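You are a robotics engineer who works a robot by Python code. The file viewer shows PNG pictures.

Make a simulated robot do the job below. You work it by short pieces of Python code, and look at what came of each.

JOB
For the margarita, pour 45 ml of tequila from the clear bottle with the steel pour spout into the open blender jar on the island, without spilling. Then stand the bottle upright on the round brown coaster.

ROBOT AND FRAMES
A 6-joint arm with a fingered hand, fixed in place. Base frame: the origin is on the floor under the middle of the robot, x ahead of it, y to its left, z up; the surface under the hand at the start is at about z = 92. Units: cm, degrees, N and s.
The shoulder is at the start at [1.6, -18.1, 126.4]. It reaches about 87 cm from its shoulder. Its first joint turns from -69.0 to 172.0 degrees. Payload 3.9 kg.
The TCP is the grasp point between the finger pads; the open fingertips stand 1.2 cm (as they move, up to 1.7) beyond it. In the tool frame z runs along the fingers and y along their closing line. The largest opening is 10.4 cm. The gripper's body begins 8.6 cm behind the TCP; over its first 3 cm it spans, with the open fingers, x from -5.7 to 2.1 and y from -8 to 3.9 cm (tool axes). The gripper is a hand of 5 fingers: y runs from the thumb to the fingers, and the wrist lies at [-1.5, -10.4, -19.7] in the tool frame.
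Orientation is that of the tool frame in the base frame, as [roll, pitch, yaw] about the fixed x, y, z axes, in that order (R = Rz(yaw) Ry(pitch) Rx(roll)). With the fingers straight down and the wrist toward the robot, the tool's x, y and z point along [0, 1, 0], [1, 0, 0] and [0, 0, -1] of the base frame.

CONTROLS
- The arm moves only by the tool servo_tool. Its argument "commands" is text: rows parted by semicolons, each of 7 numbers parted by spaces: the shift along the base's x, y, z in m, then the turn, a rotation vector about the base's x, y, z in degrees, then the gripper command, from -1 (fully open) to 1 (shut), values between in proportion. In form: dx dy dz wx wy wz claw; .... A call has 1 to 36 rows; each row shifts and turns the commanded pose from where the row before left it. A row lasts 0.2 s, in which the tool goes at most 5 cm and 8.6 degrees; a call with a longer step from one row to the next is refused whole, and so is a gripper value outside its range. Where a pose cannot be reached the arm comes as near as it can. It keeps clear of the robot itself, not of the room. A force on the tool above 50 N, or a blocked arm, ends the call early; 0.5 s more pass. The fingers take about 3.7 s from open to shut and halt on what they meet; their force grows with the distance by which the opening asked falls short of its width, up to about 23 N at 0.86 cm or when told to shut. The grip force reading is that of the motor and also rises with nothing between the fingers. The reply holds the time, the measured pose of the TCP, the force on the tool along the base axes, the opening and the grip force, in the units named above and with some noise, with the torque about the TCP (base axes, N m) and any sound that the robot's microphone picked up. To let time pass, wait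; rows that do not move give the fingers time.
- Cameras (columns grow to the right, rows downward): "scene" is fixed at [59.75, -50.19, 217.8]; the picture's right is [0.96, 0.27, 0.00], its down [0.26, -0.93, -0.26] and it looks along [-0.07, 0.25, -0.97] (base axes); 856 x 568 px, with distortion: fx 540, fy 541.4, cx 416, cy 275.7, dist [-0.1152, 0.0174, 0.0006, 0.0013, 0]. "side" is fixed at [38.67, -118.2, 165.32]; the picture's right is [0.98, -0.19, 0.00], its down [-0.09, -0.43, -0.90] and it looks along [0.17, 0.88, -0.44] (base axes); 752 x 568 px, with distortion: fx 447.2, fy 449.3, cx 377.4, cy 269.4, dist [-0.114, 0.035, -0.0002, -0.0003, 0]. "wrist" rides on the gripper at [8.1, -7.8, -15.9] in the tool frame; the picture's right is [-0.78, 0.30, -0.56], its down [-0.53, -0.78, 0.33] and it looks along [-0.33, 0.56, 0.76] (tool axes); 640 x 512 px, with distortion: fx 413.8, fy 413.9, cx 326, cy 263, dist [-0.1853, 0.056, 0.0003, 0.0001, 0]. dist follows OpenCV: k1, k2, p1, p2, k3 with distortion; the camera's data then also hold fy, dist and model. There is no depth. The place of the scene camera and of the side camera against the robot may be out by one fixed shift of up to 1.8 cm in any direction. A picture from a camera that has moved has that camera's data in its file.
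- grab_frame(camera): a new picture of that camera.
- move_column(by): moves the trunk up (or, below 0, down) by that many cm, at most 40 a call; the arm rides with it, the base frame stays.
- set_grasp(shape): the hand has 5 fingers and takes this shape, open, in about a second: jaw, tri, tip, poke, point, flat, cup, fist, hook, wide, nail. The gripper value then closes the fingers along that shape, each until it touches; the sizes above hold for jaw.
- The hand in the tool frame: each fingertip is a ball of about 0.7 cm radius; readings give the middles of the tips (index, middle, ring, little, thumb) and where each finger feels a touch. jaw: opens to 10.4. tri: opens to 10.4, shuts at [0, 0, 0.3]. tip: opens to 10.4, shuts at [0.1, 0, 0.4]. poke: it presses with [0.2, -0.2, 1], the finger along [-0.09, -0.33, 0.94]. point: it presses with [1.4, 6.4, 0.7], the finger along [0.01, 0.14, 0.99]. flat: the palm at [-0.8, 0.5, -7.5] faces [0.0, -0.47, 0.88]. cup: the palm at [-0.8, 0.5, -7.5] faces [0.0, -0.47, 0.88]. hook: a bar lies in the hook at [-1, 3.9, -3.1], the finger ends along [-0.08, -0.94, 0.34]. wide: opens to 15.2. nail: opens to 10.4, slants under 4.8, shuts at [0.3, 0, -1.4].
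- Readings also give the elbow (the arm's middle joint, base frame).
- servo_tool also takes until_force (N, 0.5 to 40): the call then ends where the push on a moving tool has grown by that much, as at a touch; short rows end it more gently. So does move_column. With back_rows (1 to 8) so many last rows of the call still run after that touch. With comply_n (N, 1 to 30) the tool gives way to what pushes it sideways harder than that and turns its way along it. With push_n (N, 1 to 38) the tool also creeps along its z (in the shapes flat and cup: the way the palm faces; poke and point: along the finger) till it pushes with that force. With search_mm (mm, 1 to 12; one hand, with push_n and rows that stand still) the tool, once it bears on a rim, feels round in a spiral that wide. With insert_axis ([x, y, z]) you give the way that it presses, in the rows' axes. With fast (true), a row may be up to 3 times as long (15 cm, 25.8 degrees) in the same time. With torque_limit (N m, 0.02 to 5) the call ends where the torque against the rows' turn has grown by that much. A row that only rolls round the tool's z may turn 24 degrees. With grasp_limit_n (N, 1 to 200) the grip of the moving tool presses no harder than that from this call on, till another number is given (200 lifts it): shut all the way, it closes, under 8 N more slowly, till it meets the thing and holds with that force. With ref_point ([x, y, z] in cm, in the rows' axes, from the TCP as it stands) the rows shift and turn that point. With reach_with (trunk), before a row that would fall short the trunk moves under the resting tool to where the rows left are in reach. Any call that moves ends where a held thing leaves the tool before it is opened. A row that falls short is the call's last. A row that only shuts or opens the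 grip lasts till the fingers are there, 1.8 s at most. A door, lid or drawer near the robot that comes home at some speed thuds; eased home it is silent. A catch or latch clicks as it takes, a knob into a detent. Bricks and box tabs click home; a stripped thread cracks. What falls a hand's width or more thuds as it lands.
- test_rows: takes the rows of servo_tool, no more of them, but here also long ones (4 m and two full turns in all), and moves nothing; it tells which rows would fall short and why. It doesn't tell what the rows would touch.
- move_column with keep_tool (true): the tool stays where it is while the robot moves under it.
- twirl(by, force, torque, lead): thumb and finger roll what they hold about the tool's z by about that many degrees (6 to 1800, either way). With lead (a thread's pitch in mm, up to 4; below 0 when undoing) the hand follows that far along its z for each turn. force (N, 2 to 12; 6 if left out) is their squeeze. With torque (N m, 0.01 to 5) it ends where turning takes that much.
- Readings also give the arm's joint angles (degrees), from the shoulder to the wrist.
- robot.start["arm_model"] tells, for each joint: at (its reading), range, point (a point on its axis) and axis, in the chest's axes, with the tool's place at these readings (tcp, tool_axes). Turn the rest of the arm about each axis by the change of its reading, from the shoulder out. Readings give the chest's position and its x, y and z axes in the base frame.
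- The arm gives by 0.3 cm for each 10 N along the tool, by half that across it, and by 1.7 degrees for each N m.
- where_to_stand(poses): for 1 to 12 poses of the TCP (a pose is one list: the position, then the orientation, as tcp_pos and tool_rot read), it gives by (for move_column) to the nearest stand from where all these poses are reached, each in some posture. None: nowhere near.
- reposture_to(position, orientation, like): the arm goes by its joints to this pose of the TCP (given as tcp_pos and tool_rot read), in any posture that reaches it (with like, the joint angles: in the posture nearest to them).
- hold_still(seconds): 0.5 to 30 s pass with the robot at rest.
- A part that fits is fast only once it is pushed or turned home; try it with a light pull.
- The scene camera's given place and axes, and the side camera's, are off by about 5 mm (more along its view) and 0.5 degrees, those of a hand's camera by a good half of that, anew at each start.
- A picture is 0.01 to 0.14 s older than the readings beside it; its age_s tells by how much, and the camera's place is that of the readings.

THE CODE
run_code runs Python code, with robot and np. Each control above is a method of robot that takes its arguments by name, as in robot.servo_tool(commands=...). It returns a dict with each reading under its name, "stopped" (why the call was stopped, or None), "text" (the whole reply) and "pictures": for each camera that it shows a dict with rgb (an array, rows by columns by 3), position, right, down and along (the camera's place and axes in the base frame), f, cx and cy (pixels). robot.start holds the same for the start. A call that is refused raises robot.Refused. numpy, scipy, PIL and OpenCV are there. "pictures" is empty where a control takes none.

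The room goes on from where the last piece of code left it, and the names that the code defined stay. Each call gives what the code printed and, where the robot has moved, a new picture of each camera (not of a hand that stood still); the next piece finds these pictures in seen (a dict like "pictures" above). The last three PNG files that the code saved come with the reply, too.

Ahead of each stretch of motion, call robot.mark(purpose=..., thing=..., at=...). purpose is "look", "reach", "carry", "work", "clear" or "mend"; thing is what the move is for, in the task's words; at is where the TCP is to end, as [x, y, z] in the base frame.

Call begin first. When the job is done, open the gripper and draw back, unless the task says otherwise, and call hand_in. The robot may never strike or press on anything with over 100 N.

Request:
begin()

```text
The code runs in /workdir/runs/start0.
time: 0.0
tcp_pos: [54.85, -27.08, 151.91]
tool_rot: [-179.9, -0.1, 90.0]
ft_force: [-0.8, 0.6, 0.3]
moment: [-0.02, 0.0, -0.01]
opening: 10.39
grip_force: 0.0
shape: jaw
fingertips: [[0.61, 5.84, 0.27], [-1.1, 5.89, 0.33], [-2.77, 6.0, 0.09], [-4.29, 5.7, -1.86], [0.03, -5.93, 0.22]]
joint angles: [123.9, 3.6, 0.0, 29.8, 0.2, -115.4, -3.5]
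elbow: [27.79, -20.35, 146.56]
trunk travel left (down, up): [-36.7, 9.0]
chest position: [-2.2, -0.25, 126.35]
chest axes: [[0.9997, 0.0001, -0.0244], [0.0, 1.0, 0.0023], [0.0244, -0.0023, 0.9997]]
at 0 s; pictures: scene, wrist, side
```

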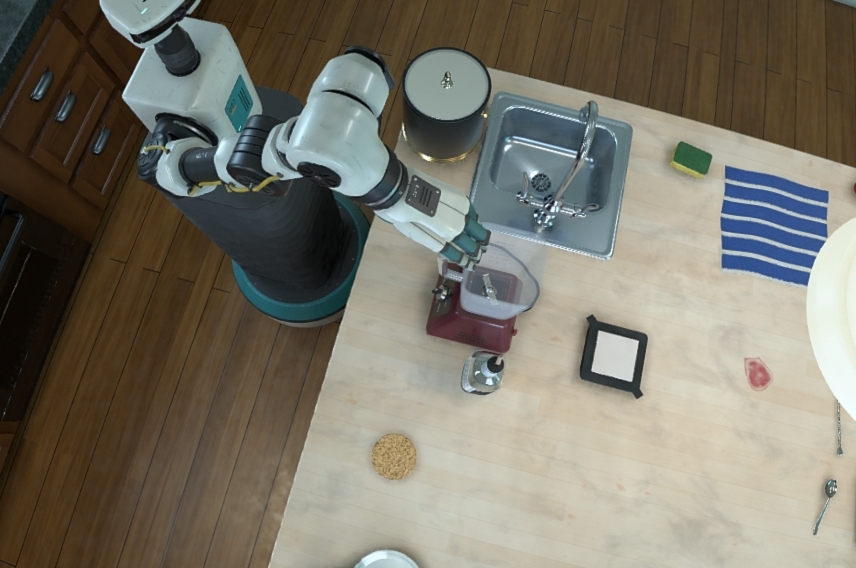

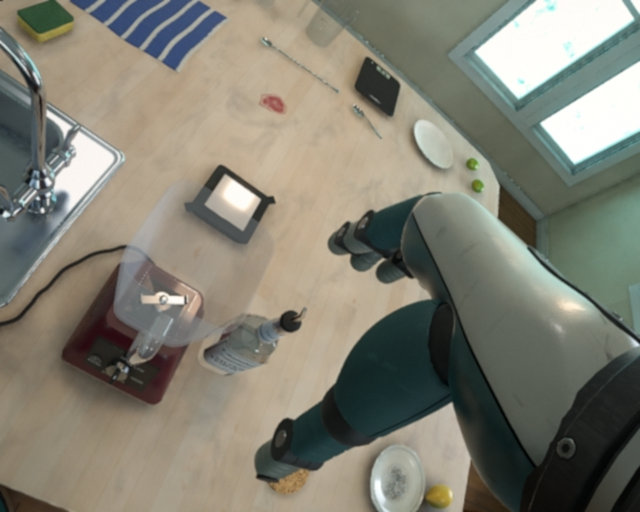

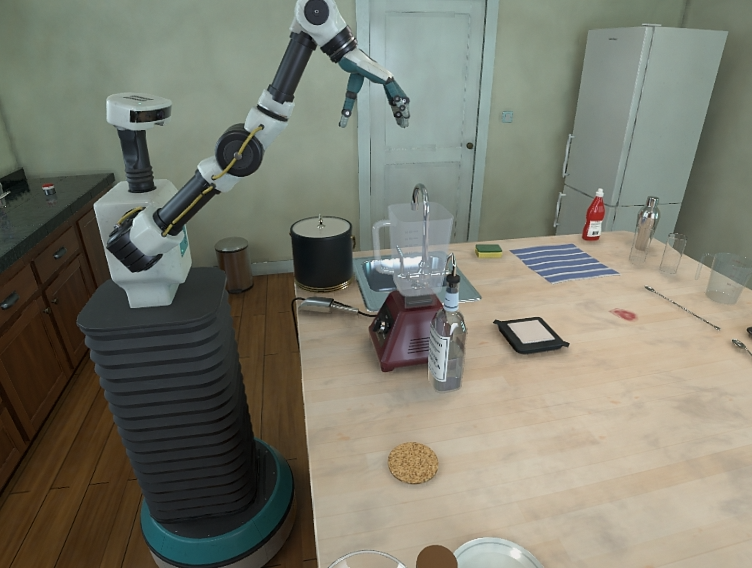

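```python
import numpy as np, cv2, json
from PIL import Image
S=robot.start
print(S.keys())
print(S['arm_model'])
P=S['pictures']
for k,v in P.items():
    print(k,{a:(b if a!='rgb' else b.shape) for a,b in v.items()})
def crop(pic,x0,y0,x1,y1,s,name):
    im=pic['rgb'][y0:y1,x0:x1]
    im=cv2.resize(im,None,fx=s,fy=s,interpolation=cv2.INTER_CUBIC)
    Image.fromarray(im).save(name)
crop(P['side'],350,170,510,410,5,'a.png')
crop(P['scene'],400,210,570,410,5,'b.png')
crop(P['wrist'],50,160,330,420,4,'c.png')
```

```text
dict_keys(['stopped', 'text', 'time', 'tcp_pos', 'tool_rot', 'ft_force', 'moment', 'opening', 'grip_force', 'shape', 'fingertips', 'joint angles', 'elbow', 'trunk travel left (down, up)', 'chest position', 'chest axes', 'pictures', 'arm_model'])
{'at': [123.88, 3.6, 0.0, 29.81, 0.25, -115.38, -3.51], 'range': [[-66.0, 170.0], [-23.0, 147.0], [0.0, 0.0], [2.0, 144.0], [-164.0, 164.0], [-115.0, 115.0], [-172.0, 172.0]], 'point': [[3.79, -10.87, 0.13], [3.79, -17.84, 0.14], [12.01, -18.46, 5.68], [29.51, -19.88, 21.08], [36.46, -20.48, 28.45], [45.24, -27.73, 46.71], [48.66, -27.74, 42.4]], 'axis': [[-0.0001, -1.0, 0.0023], [0.5588, -0.0019, -0.8293], [0.0, 0.0, 0.0], [-0.0521, -0.9981, -0.0328], [0.4404, -0.0525, 0.8963], [-0.0483, -0.9982, -0.0347], [0.6212, -0.0028, -0.7837]], 'slides': [False, False, False, False, False, False, False], 'tcp': [56.16, -26.29, 27.24], 'tool_axes': [[0.0004, 1.0, -0.0033], [0.9997, -0.0003, 0.0245], [0.0245, -0.0033, -0.9997]]}
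scene {'position': array([ 59.75, -50.19, 217.8 ]), 'right': array([0.9642, 0.2653, 0.    ]), 'down': array([ 0.2565, -0.9322, -0.2554]), 'along': array([-0.0677,  0.2462, -0.9668]), 'f': 540.0, 'cx': 416.0, 'cy': 275.7, 'fy': 541.4, 'dist': array([-0.1152,  0.0174,  0.0006,  0.0013,  0.    ]), 'model': 'radial', 'age_s': 0.097, 'rgb': (568, 856, 3)}
wrist {'position': array([ 47.15, -18.76, 167.85]), 'right': array([ 0.296 , -0.7777,  0.5547]), 'down': array([-0.7777, -0.5334, -0.3328]), 'along': array([ 0.5546, -0.3328, -0.7626]), 'f': 413.8, 'cx': 326.0, 'cy': 263.0, 'fy': 413.9, 'dist': array([-1.853e-01,  5.600e-02,  3.000e-04,  1.000e-04,  0.000e+00]), 'model': 'radial', 'age_s': 0.092, 'rgb': (512, 640, 3)}
side {'position': array([  38.67, -118.2 ,  165.32]), 'right': array([ 0.9813, -0.1926,  0.    ]), 'down': array([-0.085 , -0.4331, -0.8974]), 'along': array([ 0.1728,  0.8806, -0.4413]), 'f': 447.2, 'cx': 377.4, 'cy': 269.4, 'fy': 449.3, 'dist': array([-0.114 ,  0.035 , -0.0002, -0.0003,  0.    ]), 'model': 'radial', 'age_s': 0.117, 'rgb': (568, 752, 3)}
at 0 s; pictures: a.png, b.png, c.png
```

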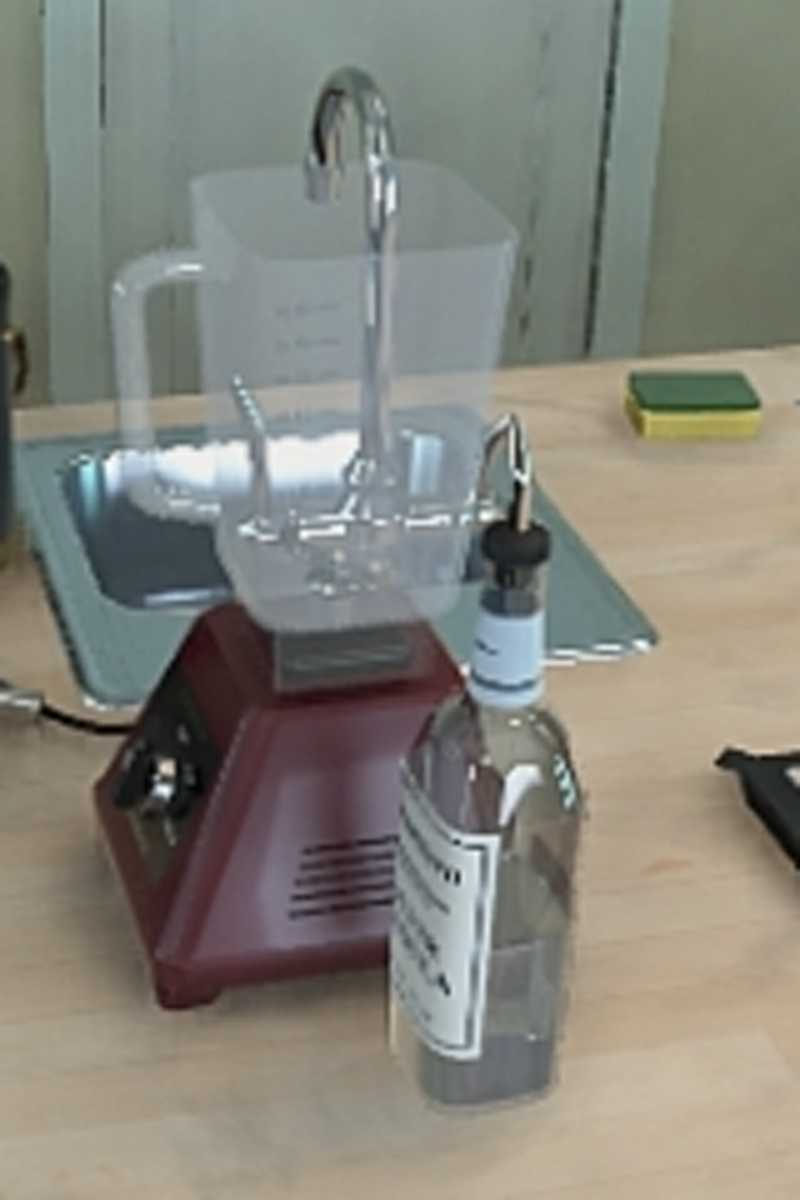

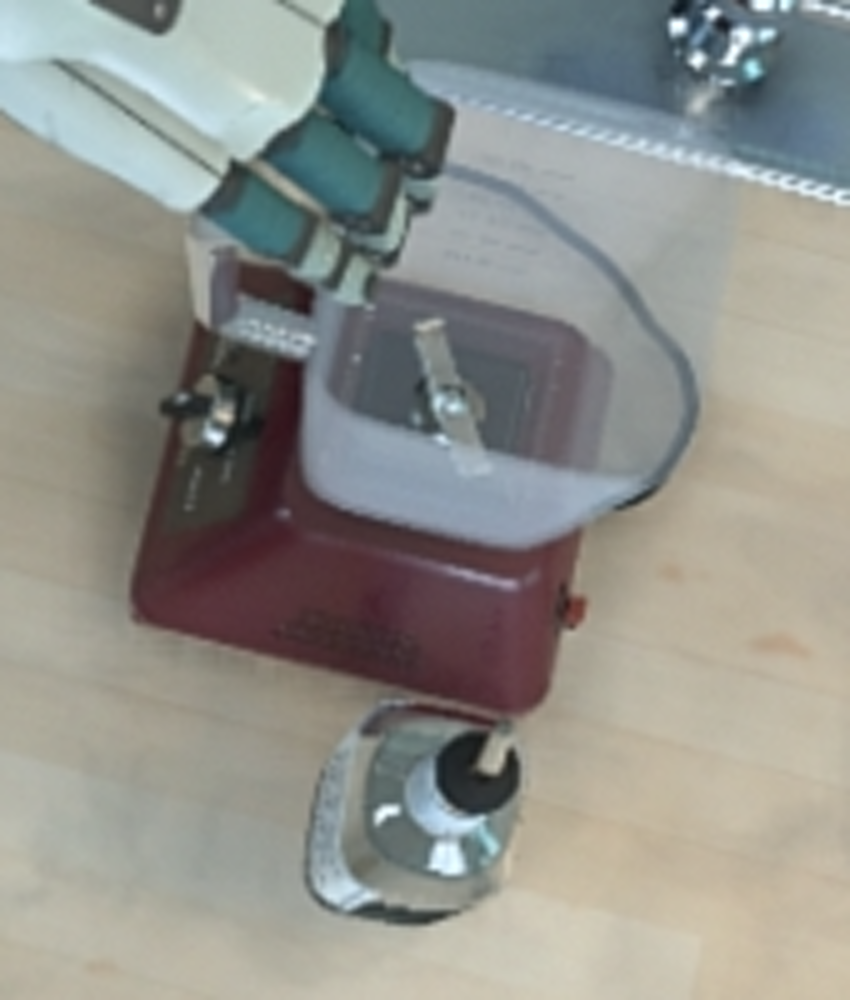

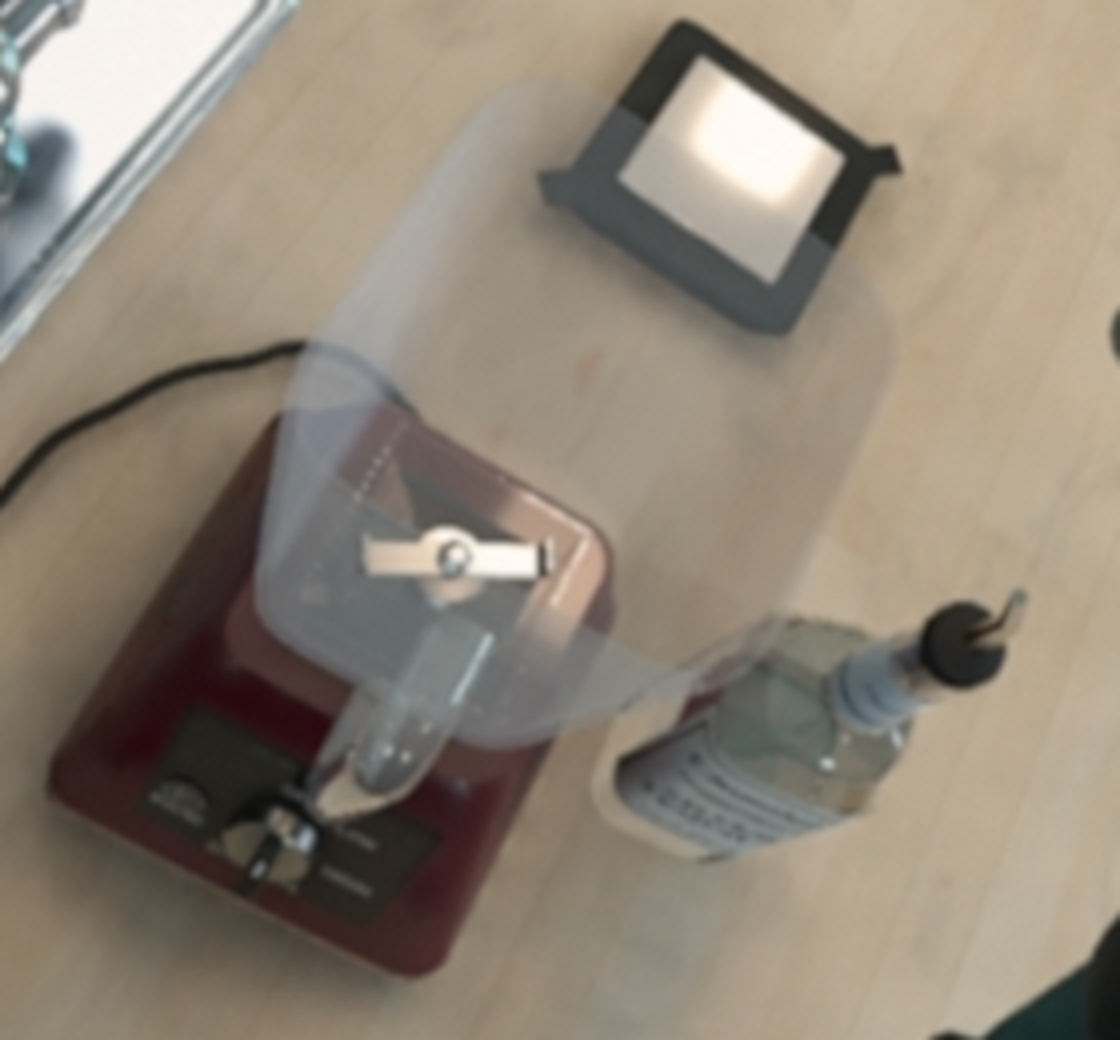

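```python
from scipy.spatial.transform import Rotation as Rot
def getpic(cam):
    r=robot.grab_frame(camera=cam)
    return r['pictures'][cam]
def avgpic(cam,n=6):
    ps=[getpic(cam) for i in range(n)]
    p=dict(ps[-1]); p['rgb']=np.mean([q['rgb'].astype(float) for q in ps],0).round().astype(np.uint8)
    for k in ['position','right','down','along']: p[k]=np.mean([q[k] for q in ps],0)
    return p
def K(p): return np.array([[p['f'],0,p['cx']],[0,p['fy'],p['cy']],[0,0,1.]])
def RC(p): return np.array([p['right'],p['down'],p['along']])
def ray(p,u,v):
    n=cv2.undistortPointsIter(np.array([[[u,v]]],float),K(p),np.array(p['dist'],float),None,None,(3,100,1e-9))[0,0]
    d=RC(p).T@np.array([n[0],n[1],1]); return np.array(p['position'],float),d/np.linalg.norm(d)
def proj(p,X):
    X=np.atleast_2d(np.array(X,float)); c=(X-p['position'])@RC(p).T
    return cv2.projectPoints(c,np.zeros(3),np.zeros(3),K(p),np.array(p['dist'],float))[0][:,0]
def onz(p,u,v,z):
    o,d=ray(p,u,v); return o+d*(z-o[2])/d[2]
def tri(*obs):
    A=np.zeros((3,3));b=np.zeros(3);rs=[]
    for p,u,v in obs:
        o,d=ray(p,u,v);M=np.eye(3)-np.outer(d,d);A+=M;b+=M@o;rs.append((o,M))
    X=np.linalg.solve(A,b)
    return X.round(2),[round(float(np.linalg.norm(M@(X-o))),2) for o,M in rs]
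A0={c:avgpic(c,8) for c in ['scene','side','wrist']}
def gcrop(pic,x0,y0,x1,y1,s,name,step=10,pts=None,lines=None,gain=None):
    im=pic['rgb'][y0:y1,x0:x1]
    if gain is not None:
        f=im.astype(float); m=f.mean(); im=np.clip((f-m)*gain+m,0,255).astype(np.uint8)
    im=cv2.resize(im,None,fx=s,fy=s,interpolation=cv2.INTER_CUBIC).copy()
    T=lambda u,v:(int(round((u-x0+.5)*s-.5)),int(round((v-y0+.5)*s-.5)))
    if step:
        for u in range(-(-x0//step)*step,x1,step):
            a=T(u,y0)[0]; cv2.line(im,(a,0),(a,8),(255,255,0),1); cv2.putText(im,str(u),(a-12,20),0,0.4,(255,255,0),1)
            for v in range(-(-y0//step)*step,y1,step): cv2.circle(im,T(u,v),1,(255,255,0),-1)
        for v in range(-(-y0//step)*step,y1,step):
            a=T(x0,v)[1]; cv2.line(im,(0,a),(8,a),(255,255,0),1); cv2.putText(im,str(v),(10,a+4),0,0.4,(255,255,0),1)
    if pts is not None:
        for u,v in proj(pic,pts): cv2.circle(im,T(u,v),3,(255,0,0),-1)
    if lines is not None:
        for L in lines:
            q=np.array([T(u,v) for u,v in proj(pic,L)],np.int32); cv2.polylines(im,[q],False,(255,0,0),1,cv2.LINE_AA)
    Image.fromarray(im).save(name)
gcrop(A0['side'],415,240,480,400,8,'a.png')
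gcrop(A0['scene'],450,340,520,405,14,'b.png')
gcrop(A0['wrist'],190,295,320,385,9,'c.png')
print(robot.hold_still(seconds=2)['text'])
```

```text
time: 2.0
tcp_pos: [54.87, -27.06, 151.95]
tool_rot: [-179.9, -0.1, 90.0]
ft_force: [0.4, -0.4, -0.7]
mean force: [0.13, 0.01, -0.07]
moment: [0.01, 0.03, -0.03]
opening: 10.39
grip_force: 0.2
shape: jaw
fingertips: [[0.61, 5.84, 0.27], [-1.1, 5.89, 0.33], [-2.77, 6.0, 0.09], [-4.29, 5.7, -1.86], [0.03, -5.93, 0.22]]
joint angles: [124.2, 3.6, 0.0, 29.1, 0.3, -115.1, -3.5]
elbow: [27.92, -20.05, 146.75]
trunk travel left (down, up): [-36.7, 9.0]
chest position: [-2.2, -0.25, 126.35]
chest axes: [[0.9997, 0.0001, -0.0243], [0.0, 1.0, 0.0023], [0.0243, -0.0023, 0.9997]]
at 2 s; pictures: scene, wrist, side, a.png, b.png, c.png
```

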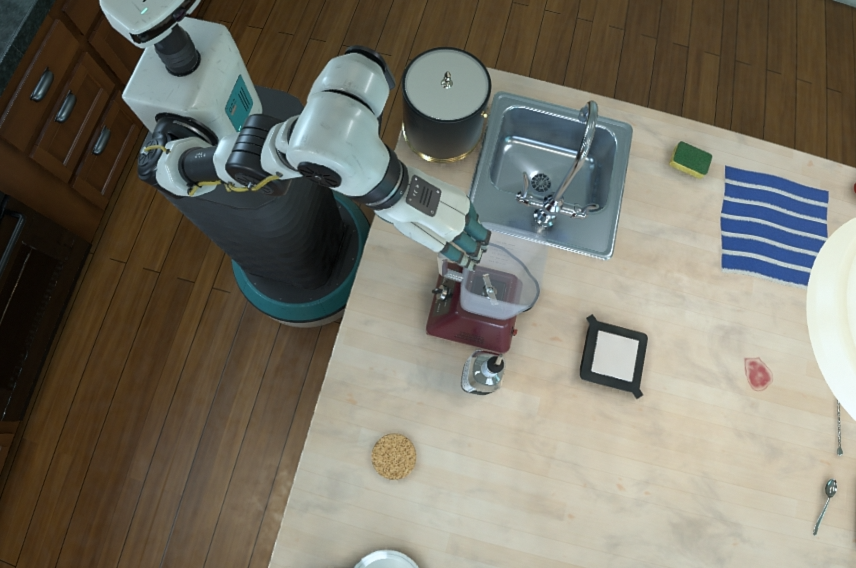

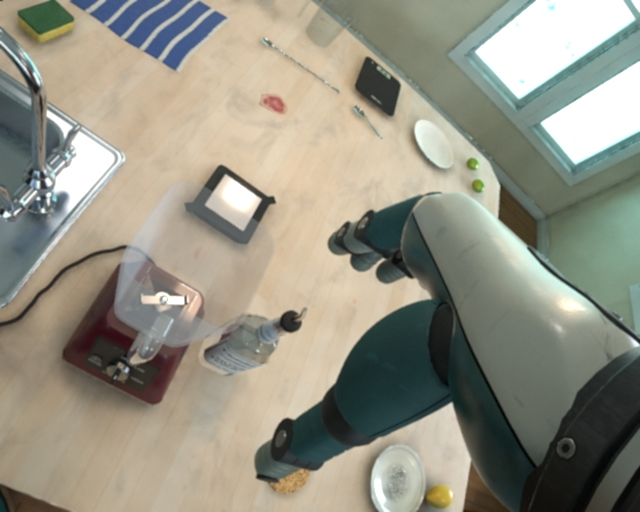

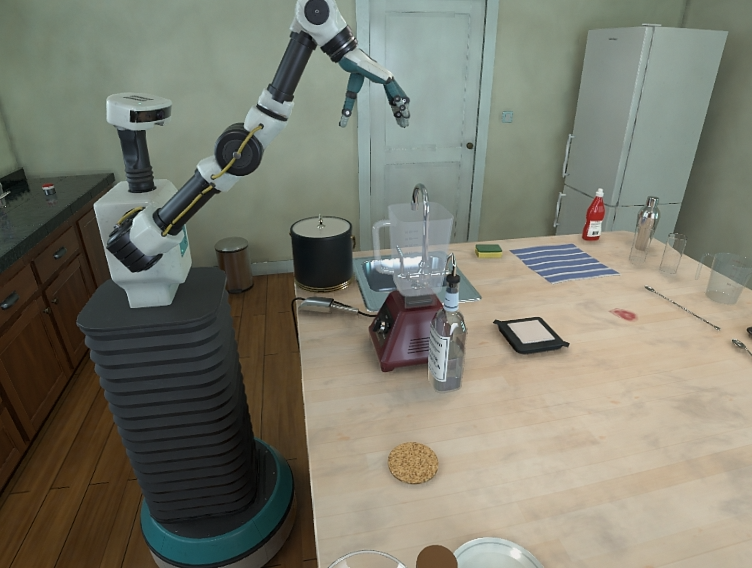

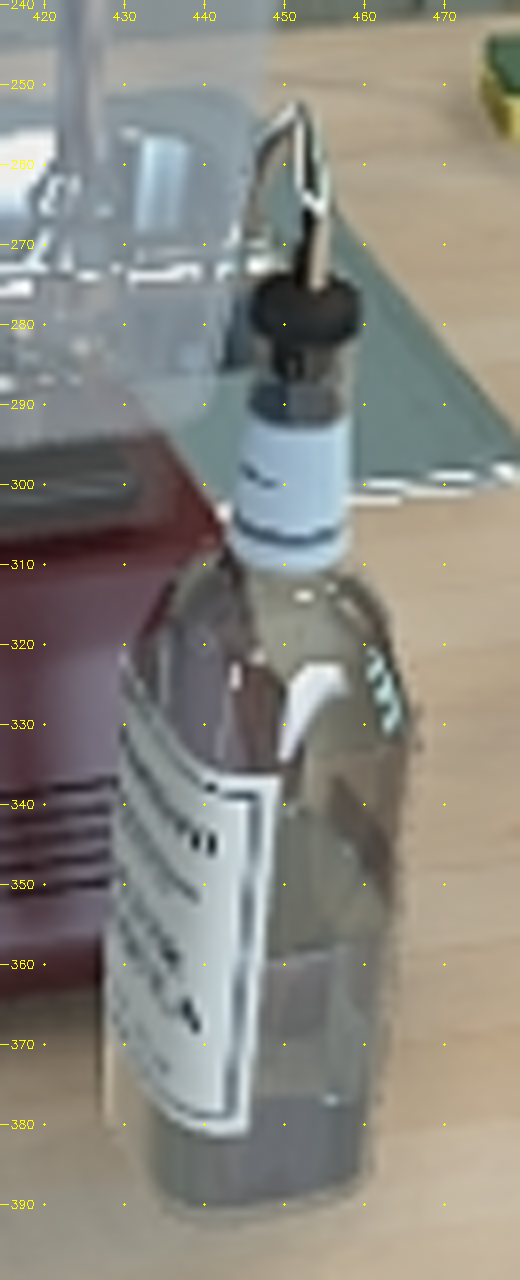

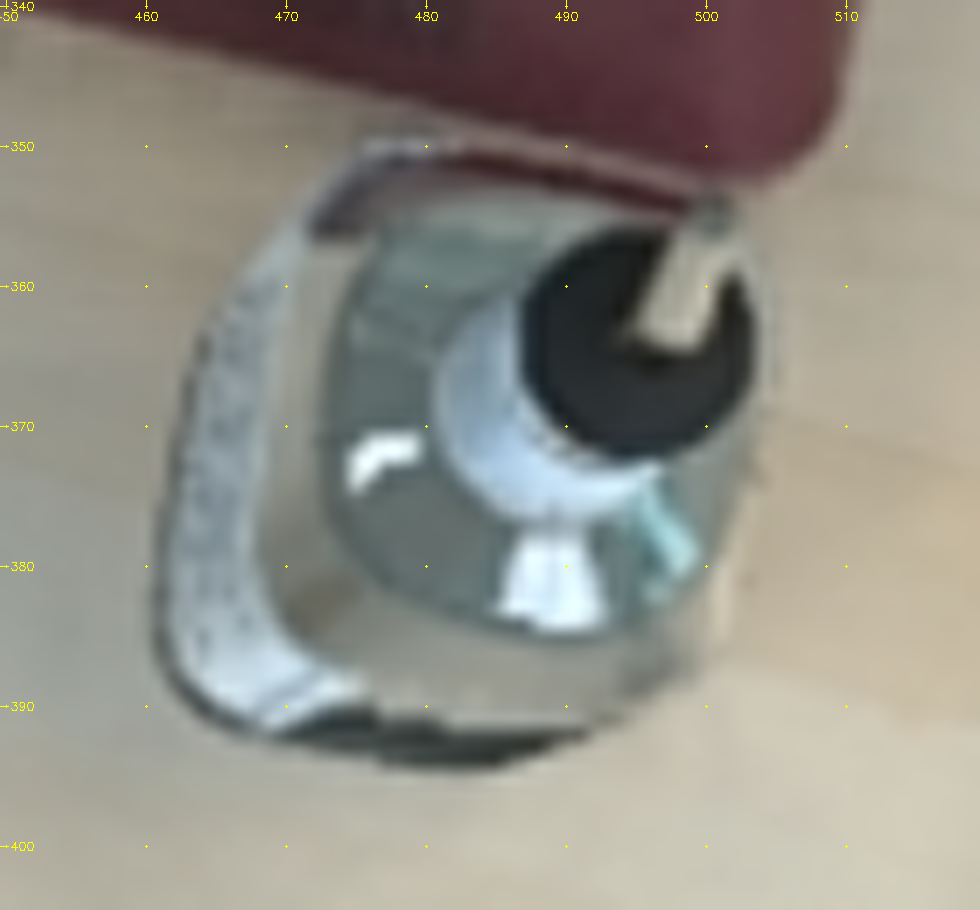

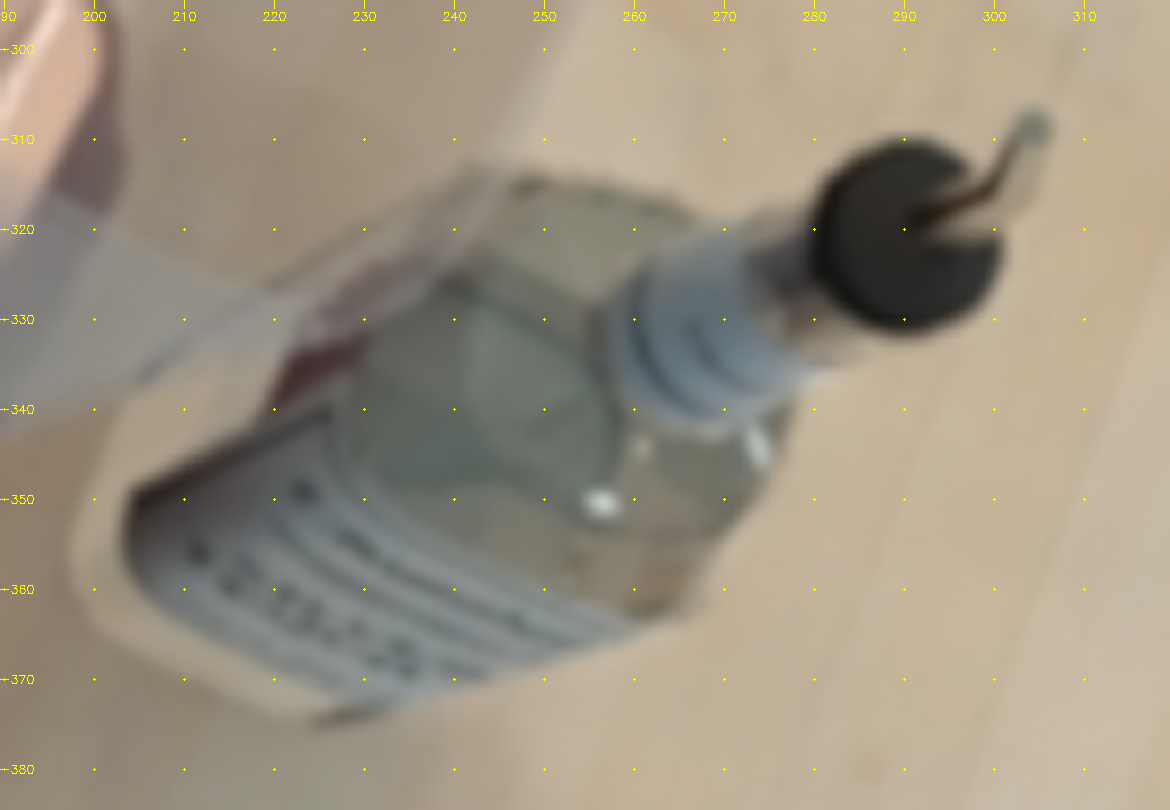

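```python
sc,sd,wr=A0['scene'],A0['side'],A0['wrist']
print('cap',tri((sd,452.7,277),(sc,495.3,364),(wr,290.5,320.8)), tri((sd,452.7,277),(sc,495.3,364)))
print('tip',tri((sd,451.5,252.5),(sc,500.3,355),(wr,304.3,309)),tri((sd,451.5,252.5),(sc,500.3,355)))
gcrop(sd,485,300,645,365,7,'a.png')
gcrop(sc,570,305,790,405,6,'b.png')
gcrop(wr,175,85,305,255,6,'c.png')
```

```text
cap (array([ 70.71, -37.45, 121.2 ]), [0.44, 0.21, 0.63]) (array([ 70.94, -37.56, 121.54]), [0.07, 0.07])
tip (array([ 70.47, -36.45, 126.5 ]), [0.4, 0.31, 0.66]) (array([ 70.71, -36.54, 126.85]), [0.02, 0.02])
at 2 s; pictures: a.png, b.png, c.png
```

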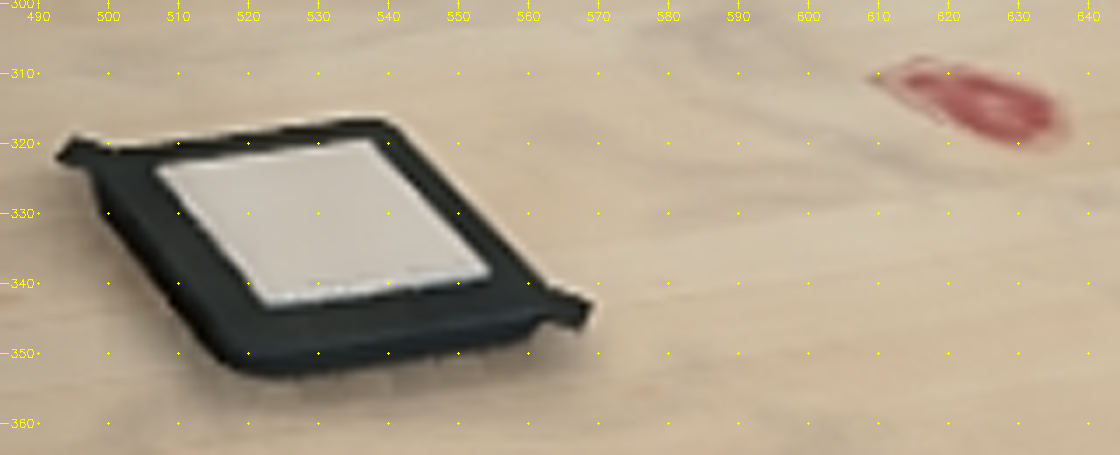

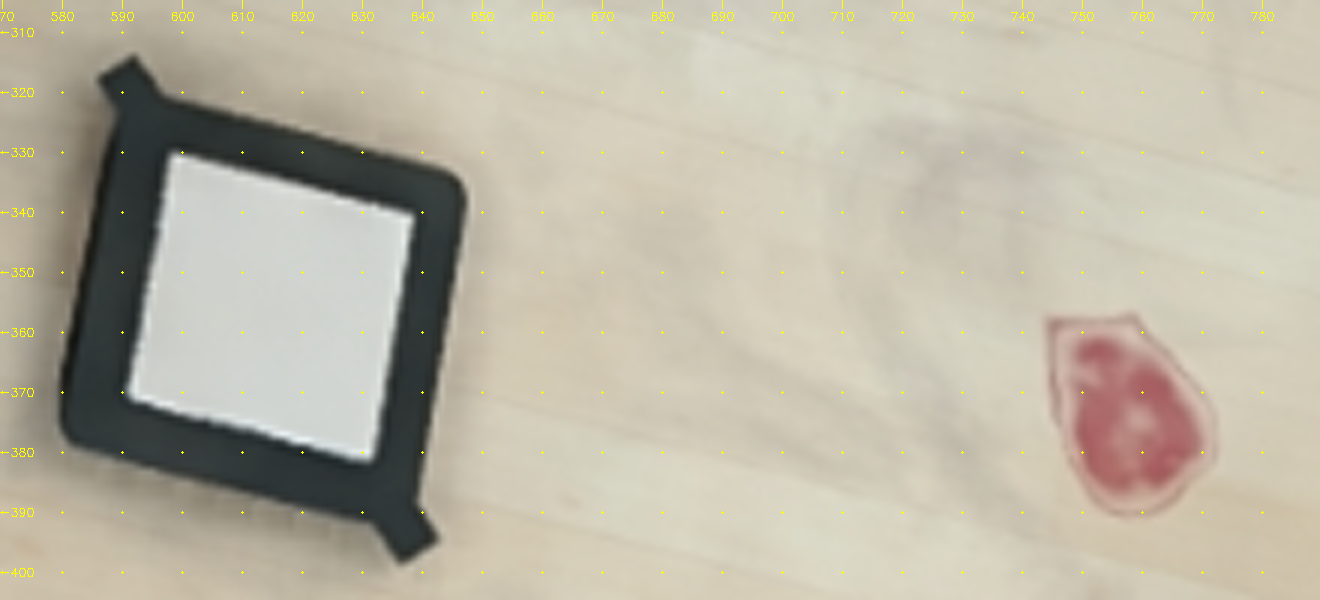

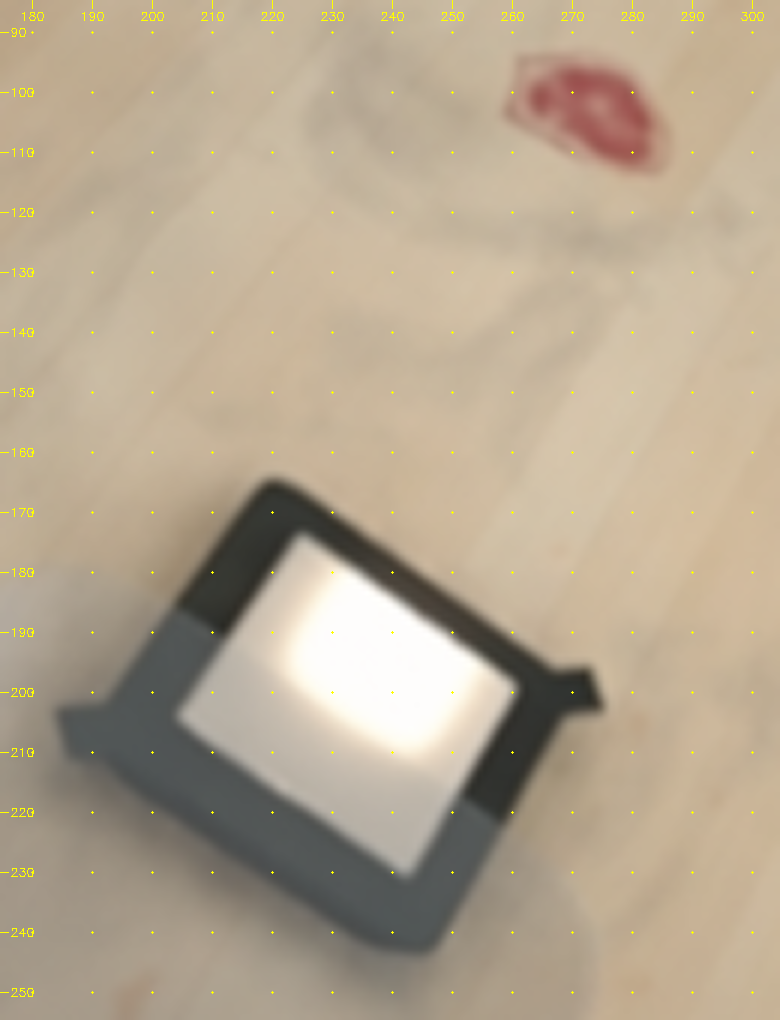

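```python
def Rm(rpy): return Rot.from_euler('xyz',rpy,degrees=True).as_matrix()
R0=Rm([-179.9,-0.1,90]);p0=np.array([54.86,-27.07,151.93])
tips=np.array(S['fingertips'])@R0.T+p0
print(tips)
gcrop(sd,325,60,425,140,10,'a.png',pts=tips)
gcrop(sc,420,200,510,290,10,'b.png',pts=tips)
gcrop(wr,240,200,440,510,4,'c.png',pts=tips,step=20)
```

```text
[[ 60.69951987 -26.4595119  151.65087277]
 [ 60.74941507 -28.16940443 151.58780118]
 [ 60.85983378 -29.83982042 151.82469376]
 [ 60.56323763 -31.36322241 153.77255852]
 [ 48.92962506 -27.03963414 151.72040281]]
at 2 s; pictures: a.png, b.png, c.png
```

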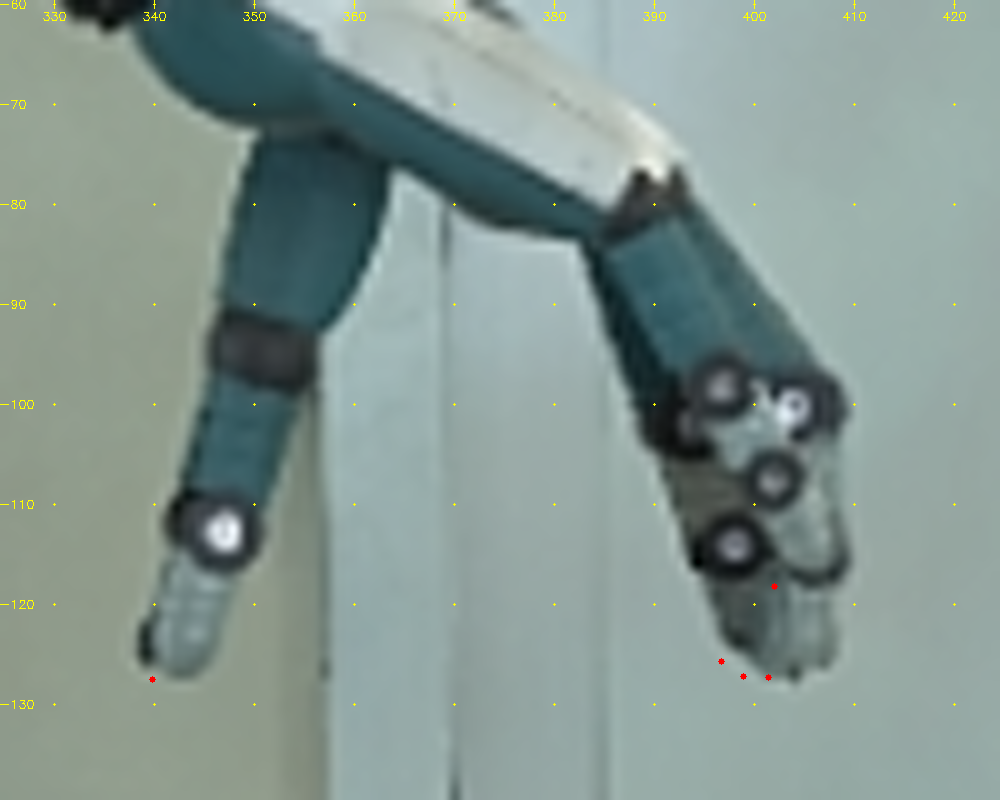

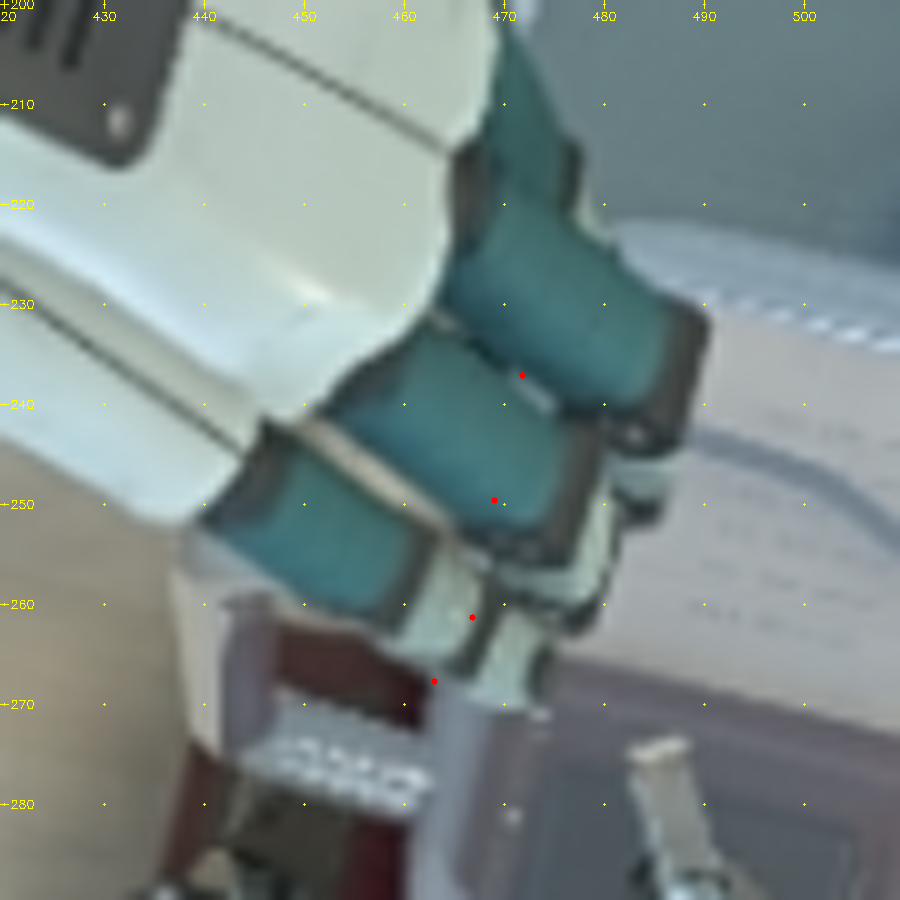

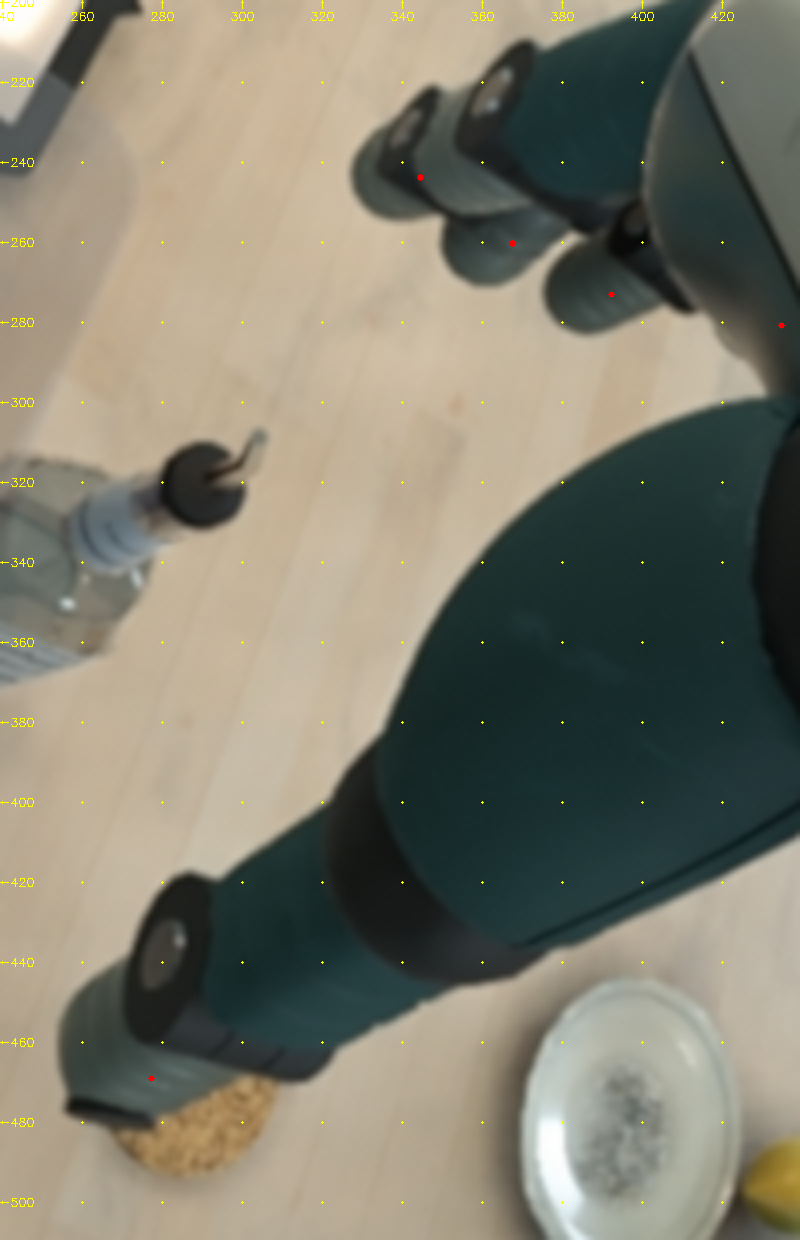

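```python
gcrop(sd,370,190,630,310,5,'a.png',gain=1.5)
gcrop(sc,440,130,840,330,3,'b.png',step=20,gain=1.5)
gcrop(wr,0,0,300,360,3,'c.png',step=20,gain=2)
```

```text
at 2 s; pictures: a.png, b.png, c.png
```

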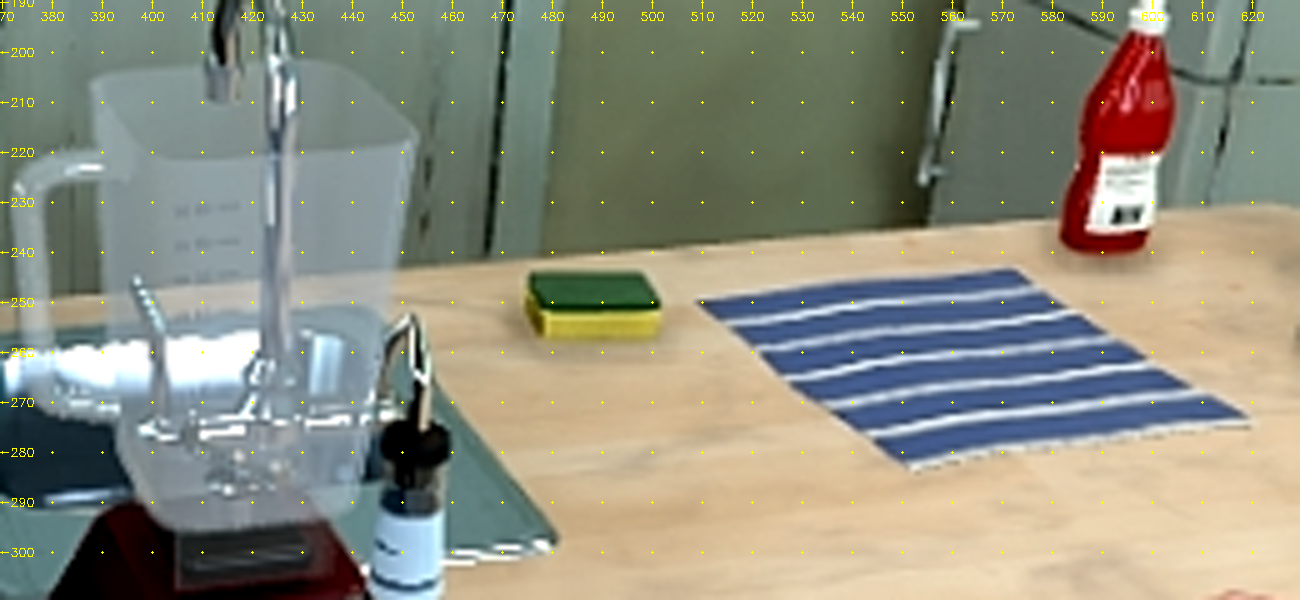

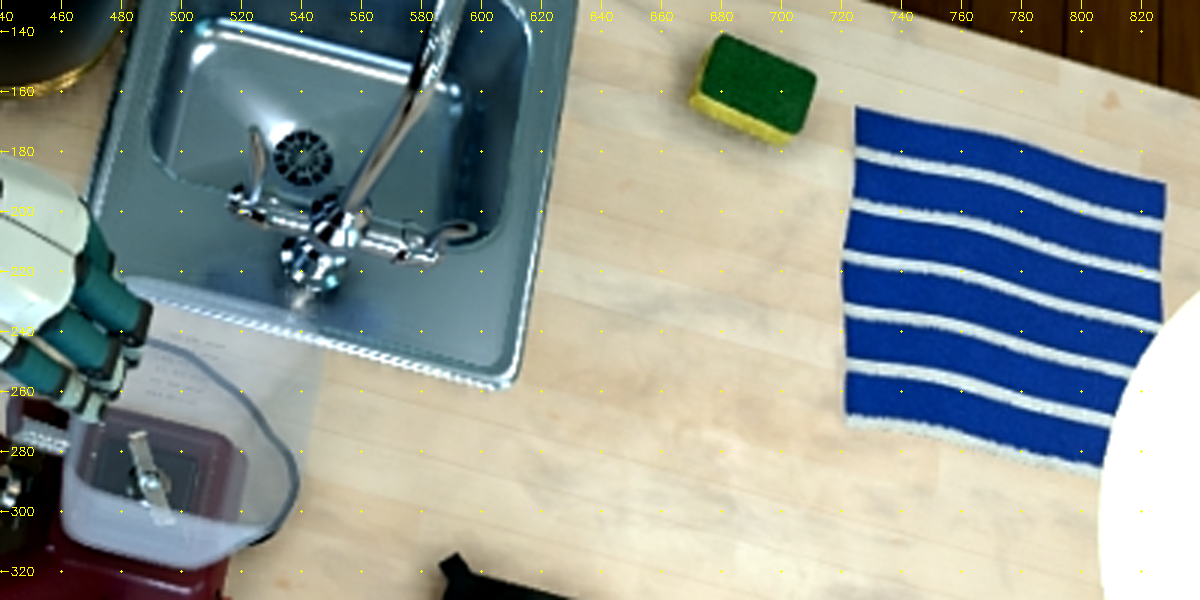

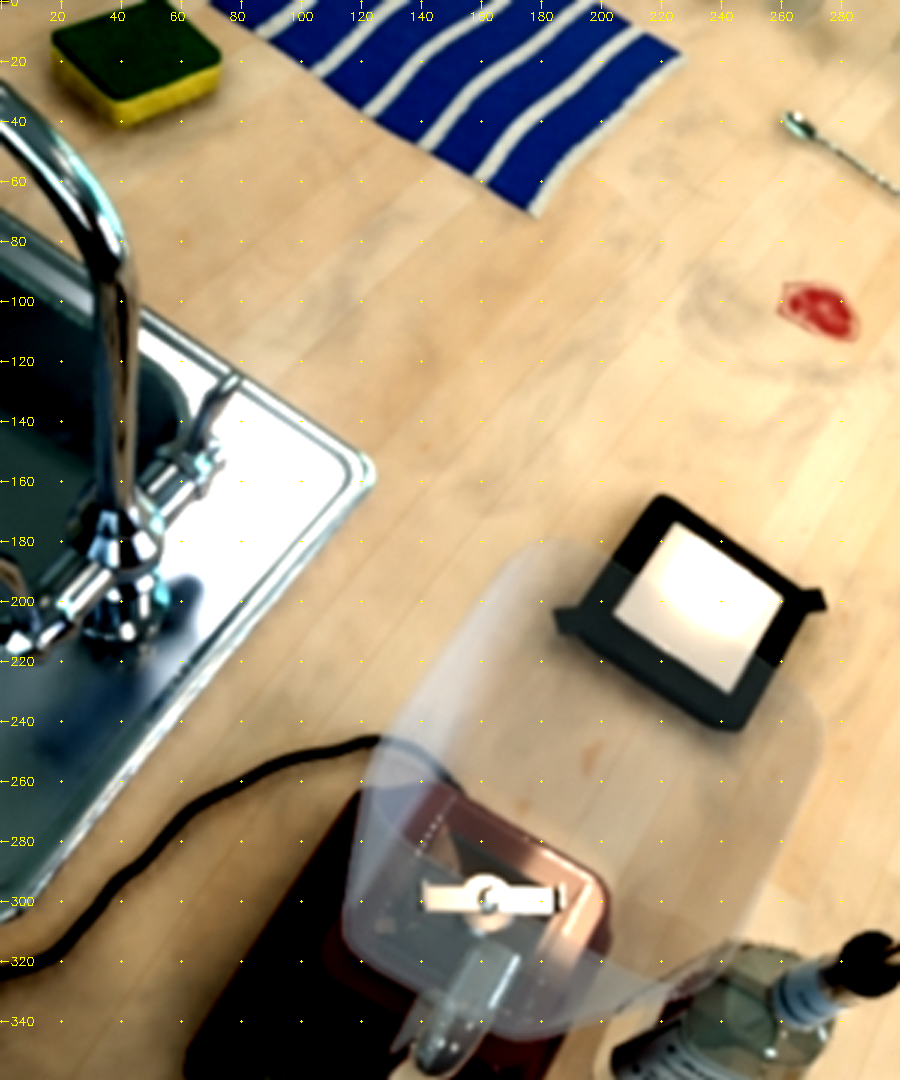

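```python
from scipy.optimize import least_squares
obs={
'L1':dict(side=(506.5,323.3),scene=(598,329.7),wrist=(203.7,204)),
'L2':dict(side=(537.5,319.3),scene=(639,340.3),wrist=(224.7,173)),
'L3':dict(side=(555,338.7),scene=(631.7,382),wrist=(261.3,199)),
'L4':dict(side=(522.5,343.5),scene=(590.7,370.7),wrist=(242.7,231.3)),
'T1':dict(side=(551,284),scene=(722,270.5),wrist=(177.7,72)),
'T2':dict(side=(620,274.5),wrist=(229,20)),
'T3':dict(side=(508.5,249.7),scene=(725,165)),
'T4':dict(side=(573,243.2),scene=(828.3,191)),
'Sp':dict(side=(608.5,311),scene=(744,357.5),wrist=(258.3,103.5)),
'blade':dict(scene=(490,290.7),wrist=(163,299),side=(417.5,283.5)),
'cap':dict(side=(452.7,277.5),scene=(495.3,364),wrist=(290.3,320.9)),
'tip':dict(side=(451.5,252.5),scene=(500.3,355),wrist=(304.3,309)),
'coaster':dict(side=(413.5,462.5),scene=(393.7,456.3)),
}
known=[(tips[4],'side',(342.6,123.7),0.7),(tips[3],'side',(405.5,114),0.7),(tips[3],'scene',(469,266.5),1.5),(tips[2],'side',(405,123),1.0),(tips[2],'scene',(474,258.5),2)]
def adj(p,x):
    q=dict(p);q['position']=np.array(p['position'])+x[:3];R=Rot.from_rotvec(x[3:6],degrees=True).as_matrix()
    for k in ['right','down','along']:q[k]=R@p[k]
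    return q
names=list(obs)
X0=np.array([tri(*[(A0[c],*uv) for c,uv in obs[n].items()])[0] for n in names])
def cams(x):
    sh=np.r_[x[18:21],0,0,0]
    return dict(scene=adj(A0['scene'],x[0:6]+sh),side=adj(A0['side'],x[6:12]+sh),wrist=adj(A0['wrist'],x[12:18]))
def res(x):
    C=cams(x);X=x[21:].reshape(-1,3);r=[]
    for n,Xn in zip(names,X):
        for c,uv in obs[n].items(): r+=list((proj(C[c],Xn)[0]-uv)/0.5)
    for Xk,c,uv,s in known: r+=list((proj(C[c],Xk)[0]-uv)/s)
    r+=list(x[:12]/np.array([.5,.5,.5,.35,.35,.35]*2))+list(x[12:18]/np.array([.25]*3+[.2]*3))+list(x[18:21]/0.9)
    return np.array(r)
sol=least_squares(res,np.r_[np.zeros(21),X0.ravel()])
x=sol.x;print(x[:21].round(2),sol.cost,np.abs(sol.fun).max())
for n,Xn in zip(names,x[21:].reshape(-1,3)):print(n,Xn.round(2))
CX=x.copy();C=cams(x)
def fix(p,cam):
    sh=np.r_[CX[18:21],0,0,0]
    return adj(p,CX[0:6]+sh) if cam=='scene' else adj(p,CX[6:12]+sh) if cam=='side' else p
```

```text
[-0.27 -0.05 -0.16 -0.01 -0.25 -0.42  0.01  0.04 -0.06  0.03  0.12 -0.16
 -0.07 -0.13  0.14 -0.08  0.1   0.17 -0.87 -0.01 -0.72] 10.438923036094053 1.4869371859385865
L1 [ 94.8  -20.6   94.87]
L2 [104.66 -20.62  94.82]
L3 [104.63 -30.46  94.74]
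L4 [ 94.85 -30.34  94.61]
T1 [123.6    2.5   92.41]
T2 [152.61   3.34  92.62]
T3 [121.32  31.47  93.04]
T4 [151.41  32.66  92.91]
Sp [132.04 -17.58  92.22]
blade [ 67.1  -22.51 111.67]
cap [ 70.24 -37.68 120.63]
tip [ 69.99 -36.68 126.03]
coaster [ 56.56 -59.71  92.11]
at 2 s; pictures: none, as the robot has not moved
```

```python
def sup(cx,cy,z,a,b,yaw,n=4,N=80):
    t=np.linspace(0,2*np.pi,N);c,s=np.cos(t),np.sin(t)
    P=np.c_[a*np.sign(c)*abs(c)**(2/n),b*np.sign(s)*abs(s)**(2/n),0*t]
    return P@Rm([0,0,yaw]).T+[cx,cy,z]
bx,by=70.25,-37.7
L=[sup(bx,by,z,3.45,4.1,0,4) for z in (92.2,100,107.5)]+[sup(bx,by,z,1.55,1.55,0,2) for z in (113.5,120.8)]
gcrop(C['side'],415,240,480,400,8,'a.png',lines=L)
gcrop(C['scene'],450,340,520,405,14,'b.png',lines=L)
gcrop(C['wrist'],190,295,320,385,9,'c.png',lines=L)
```

```text
at 2 s; pictures: a.png, b.png, c.png
```

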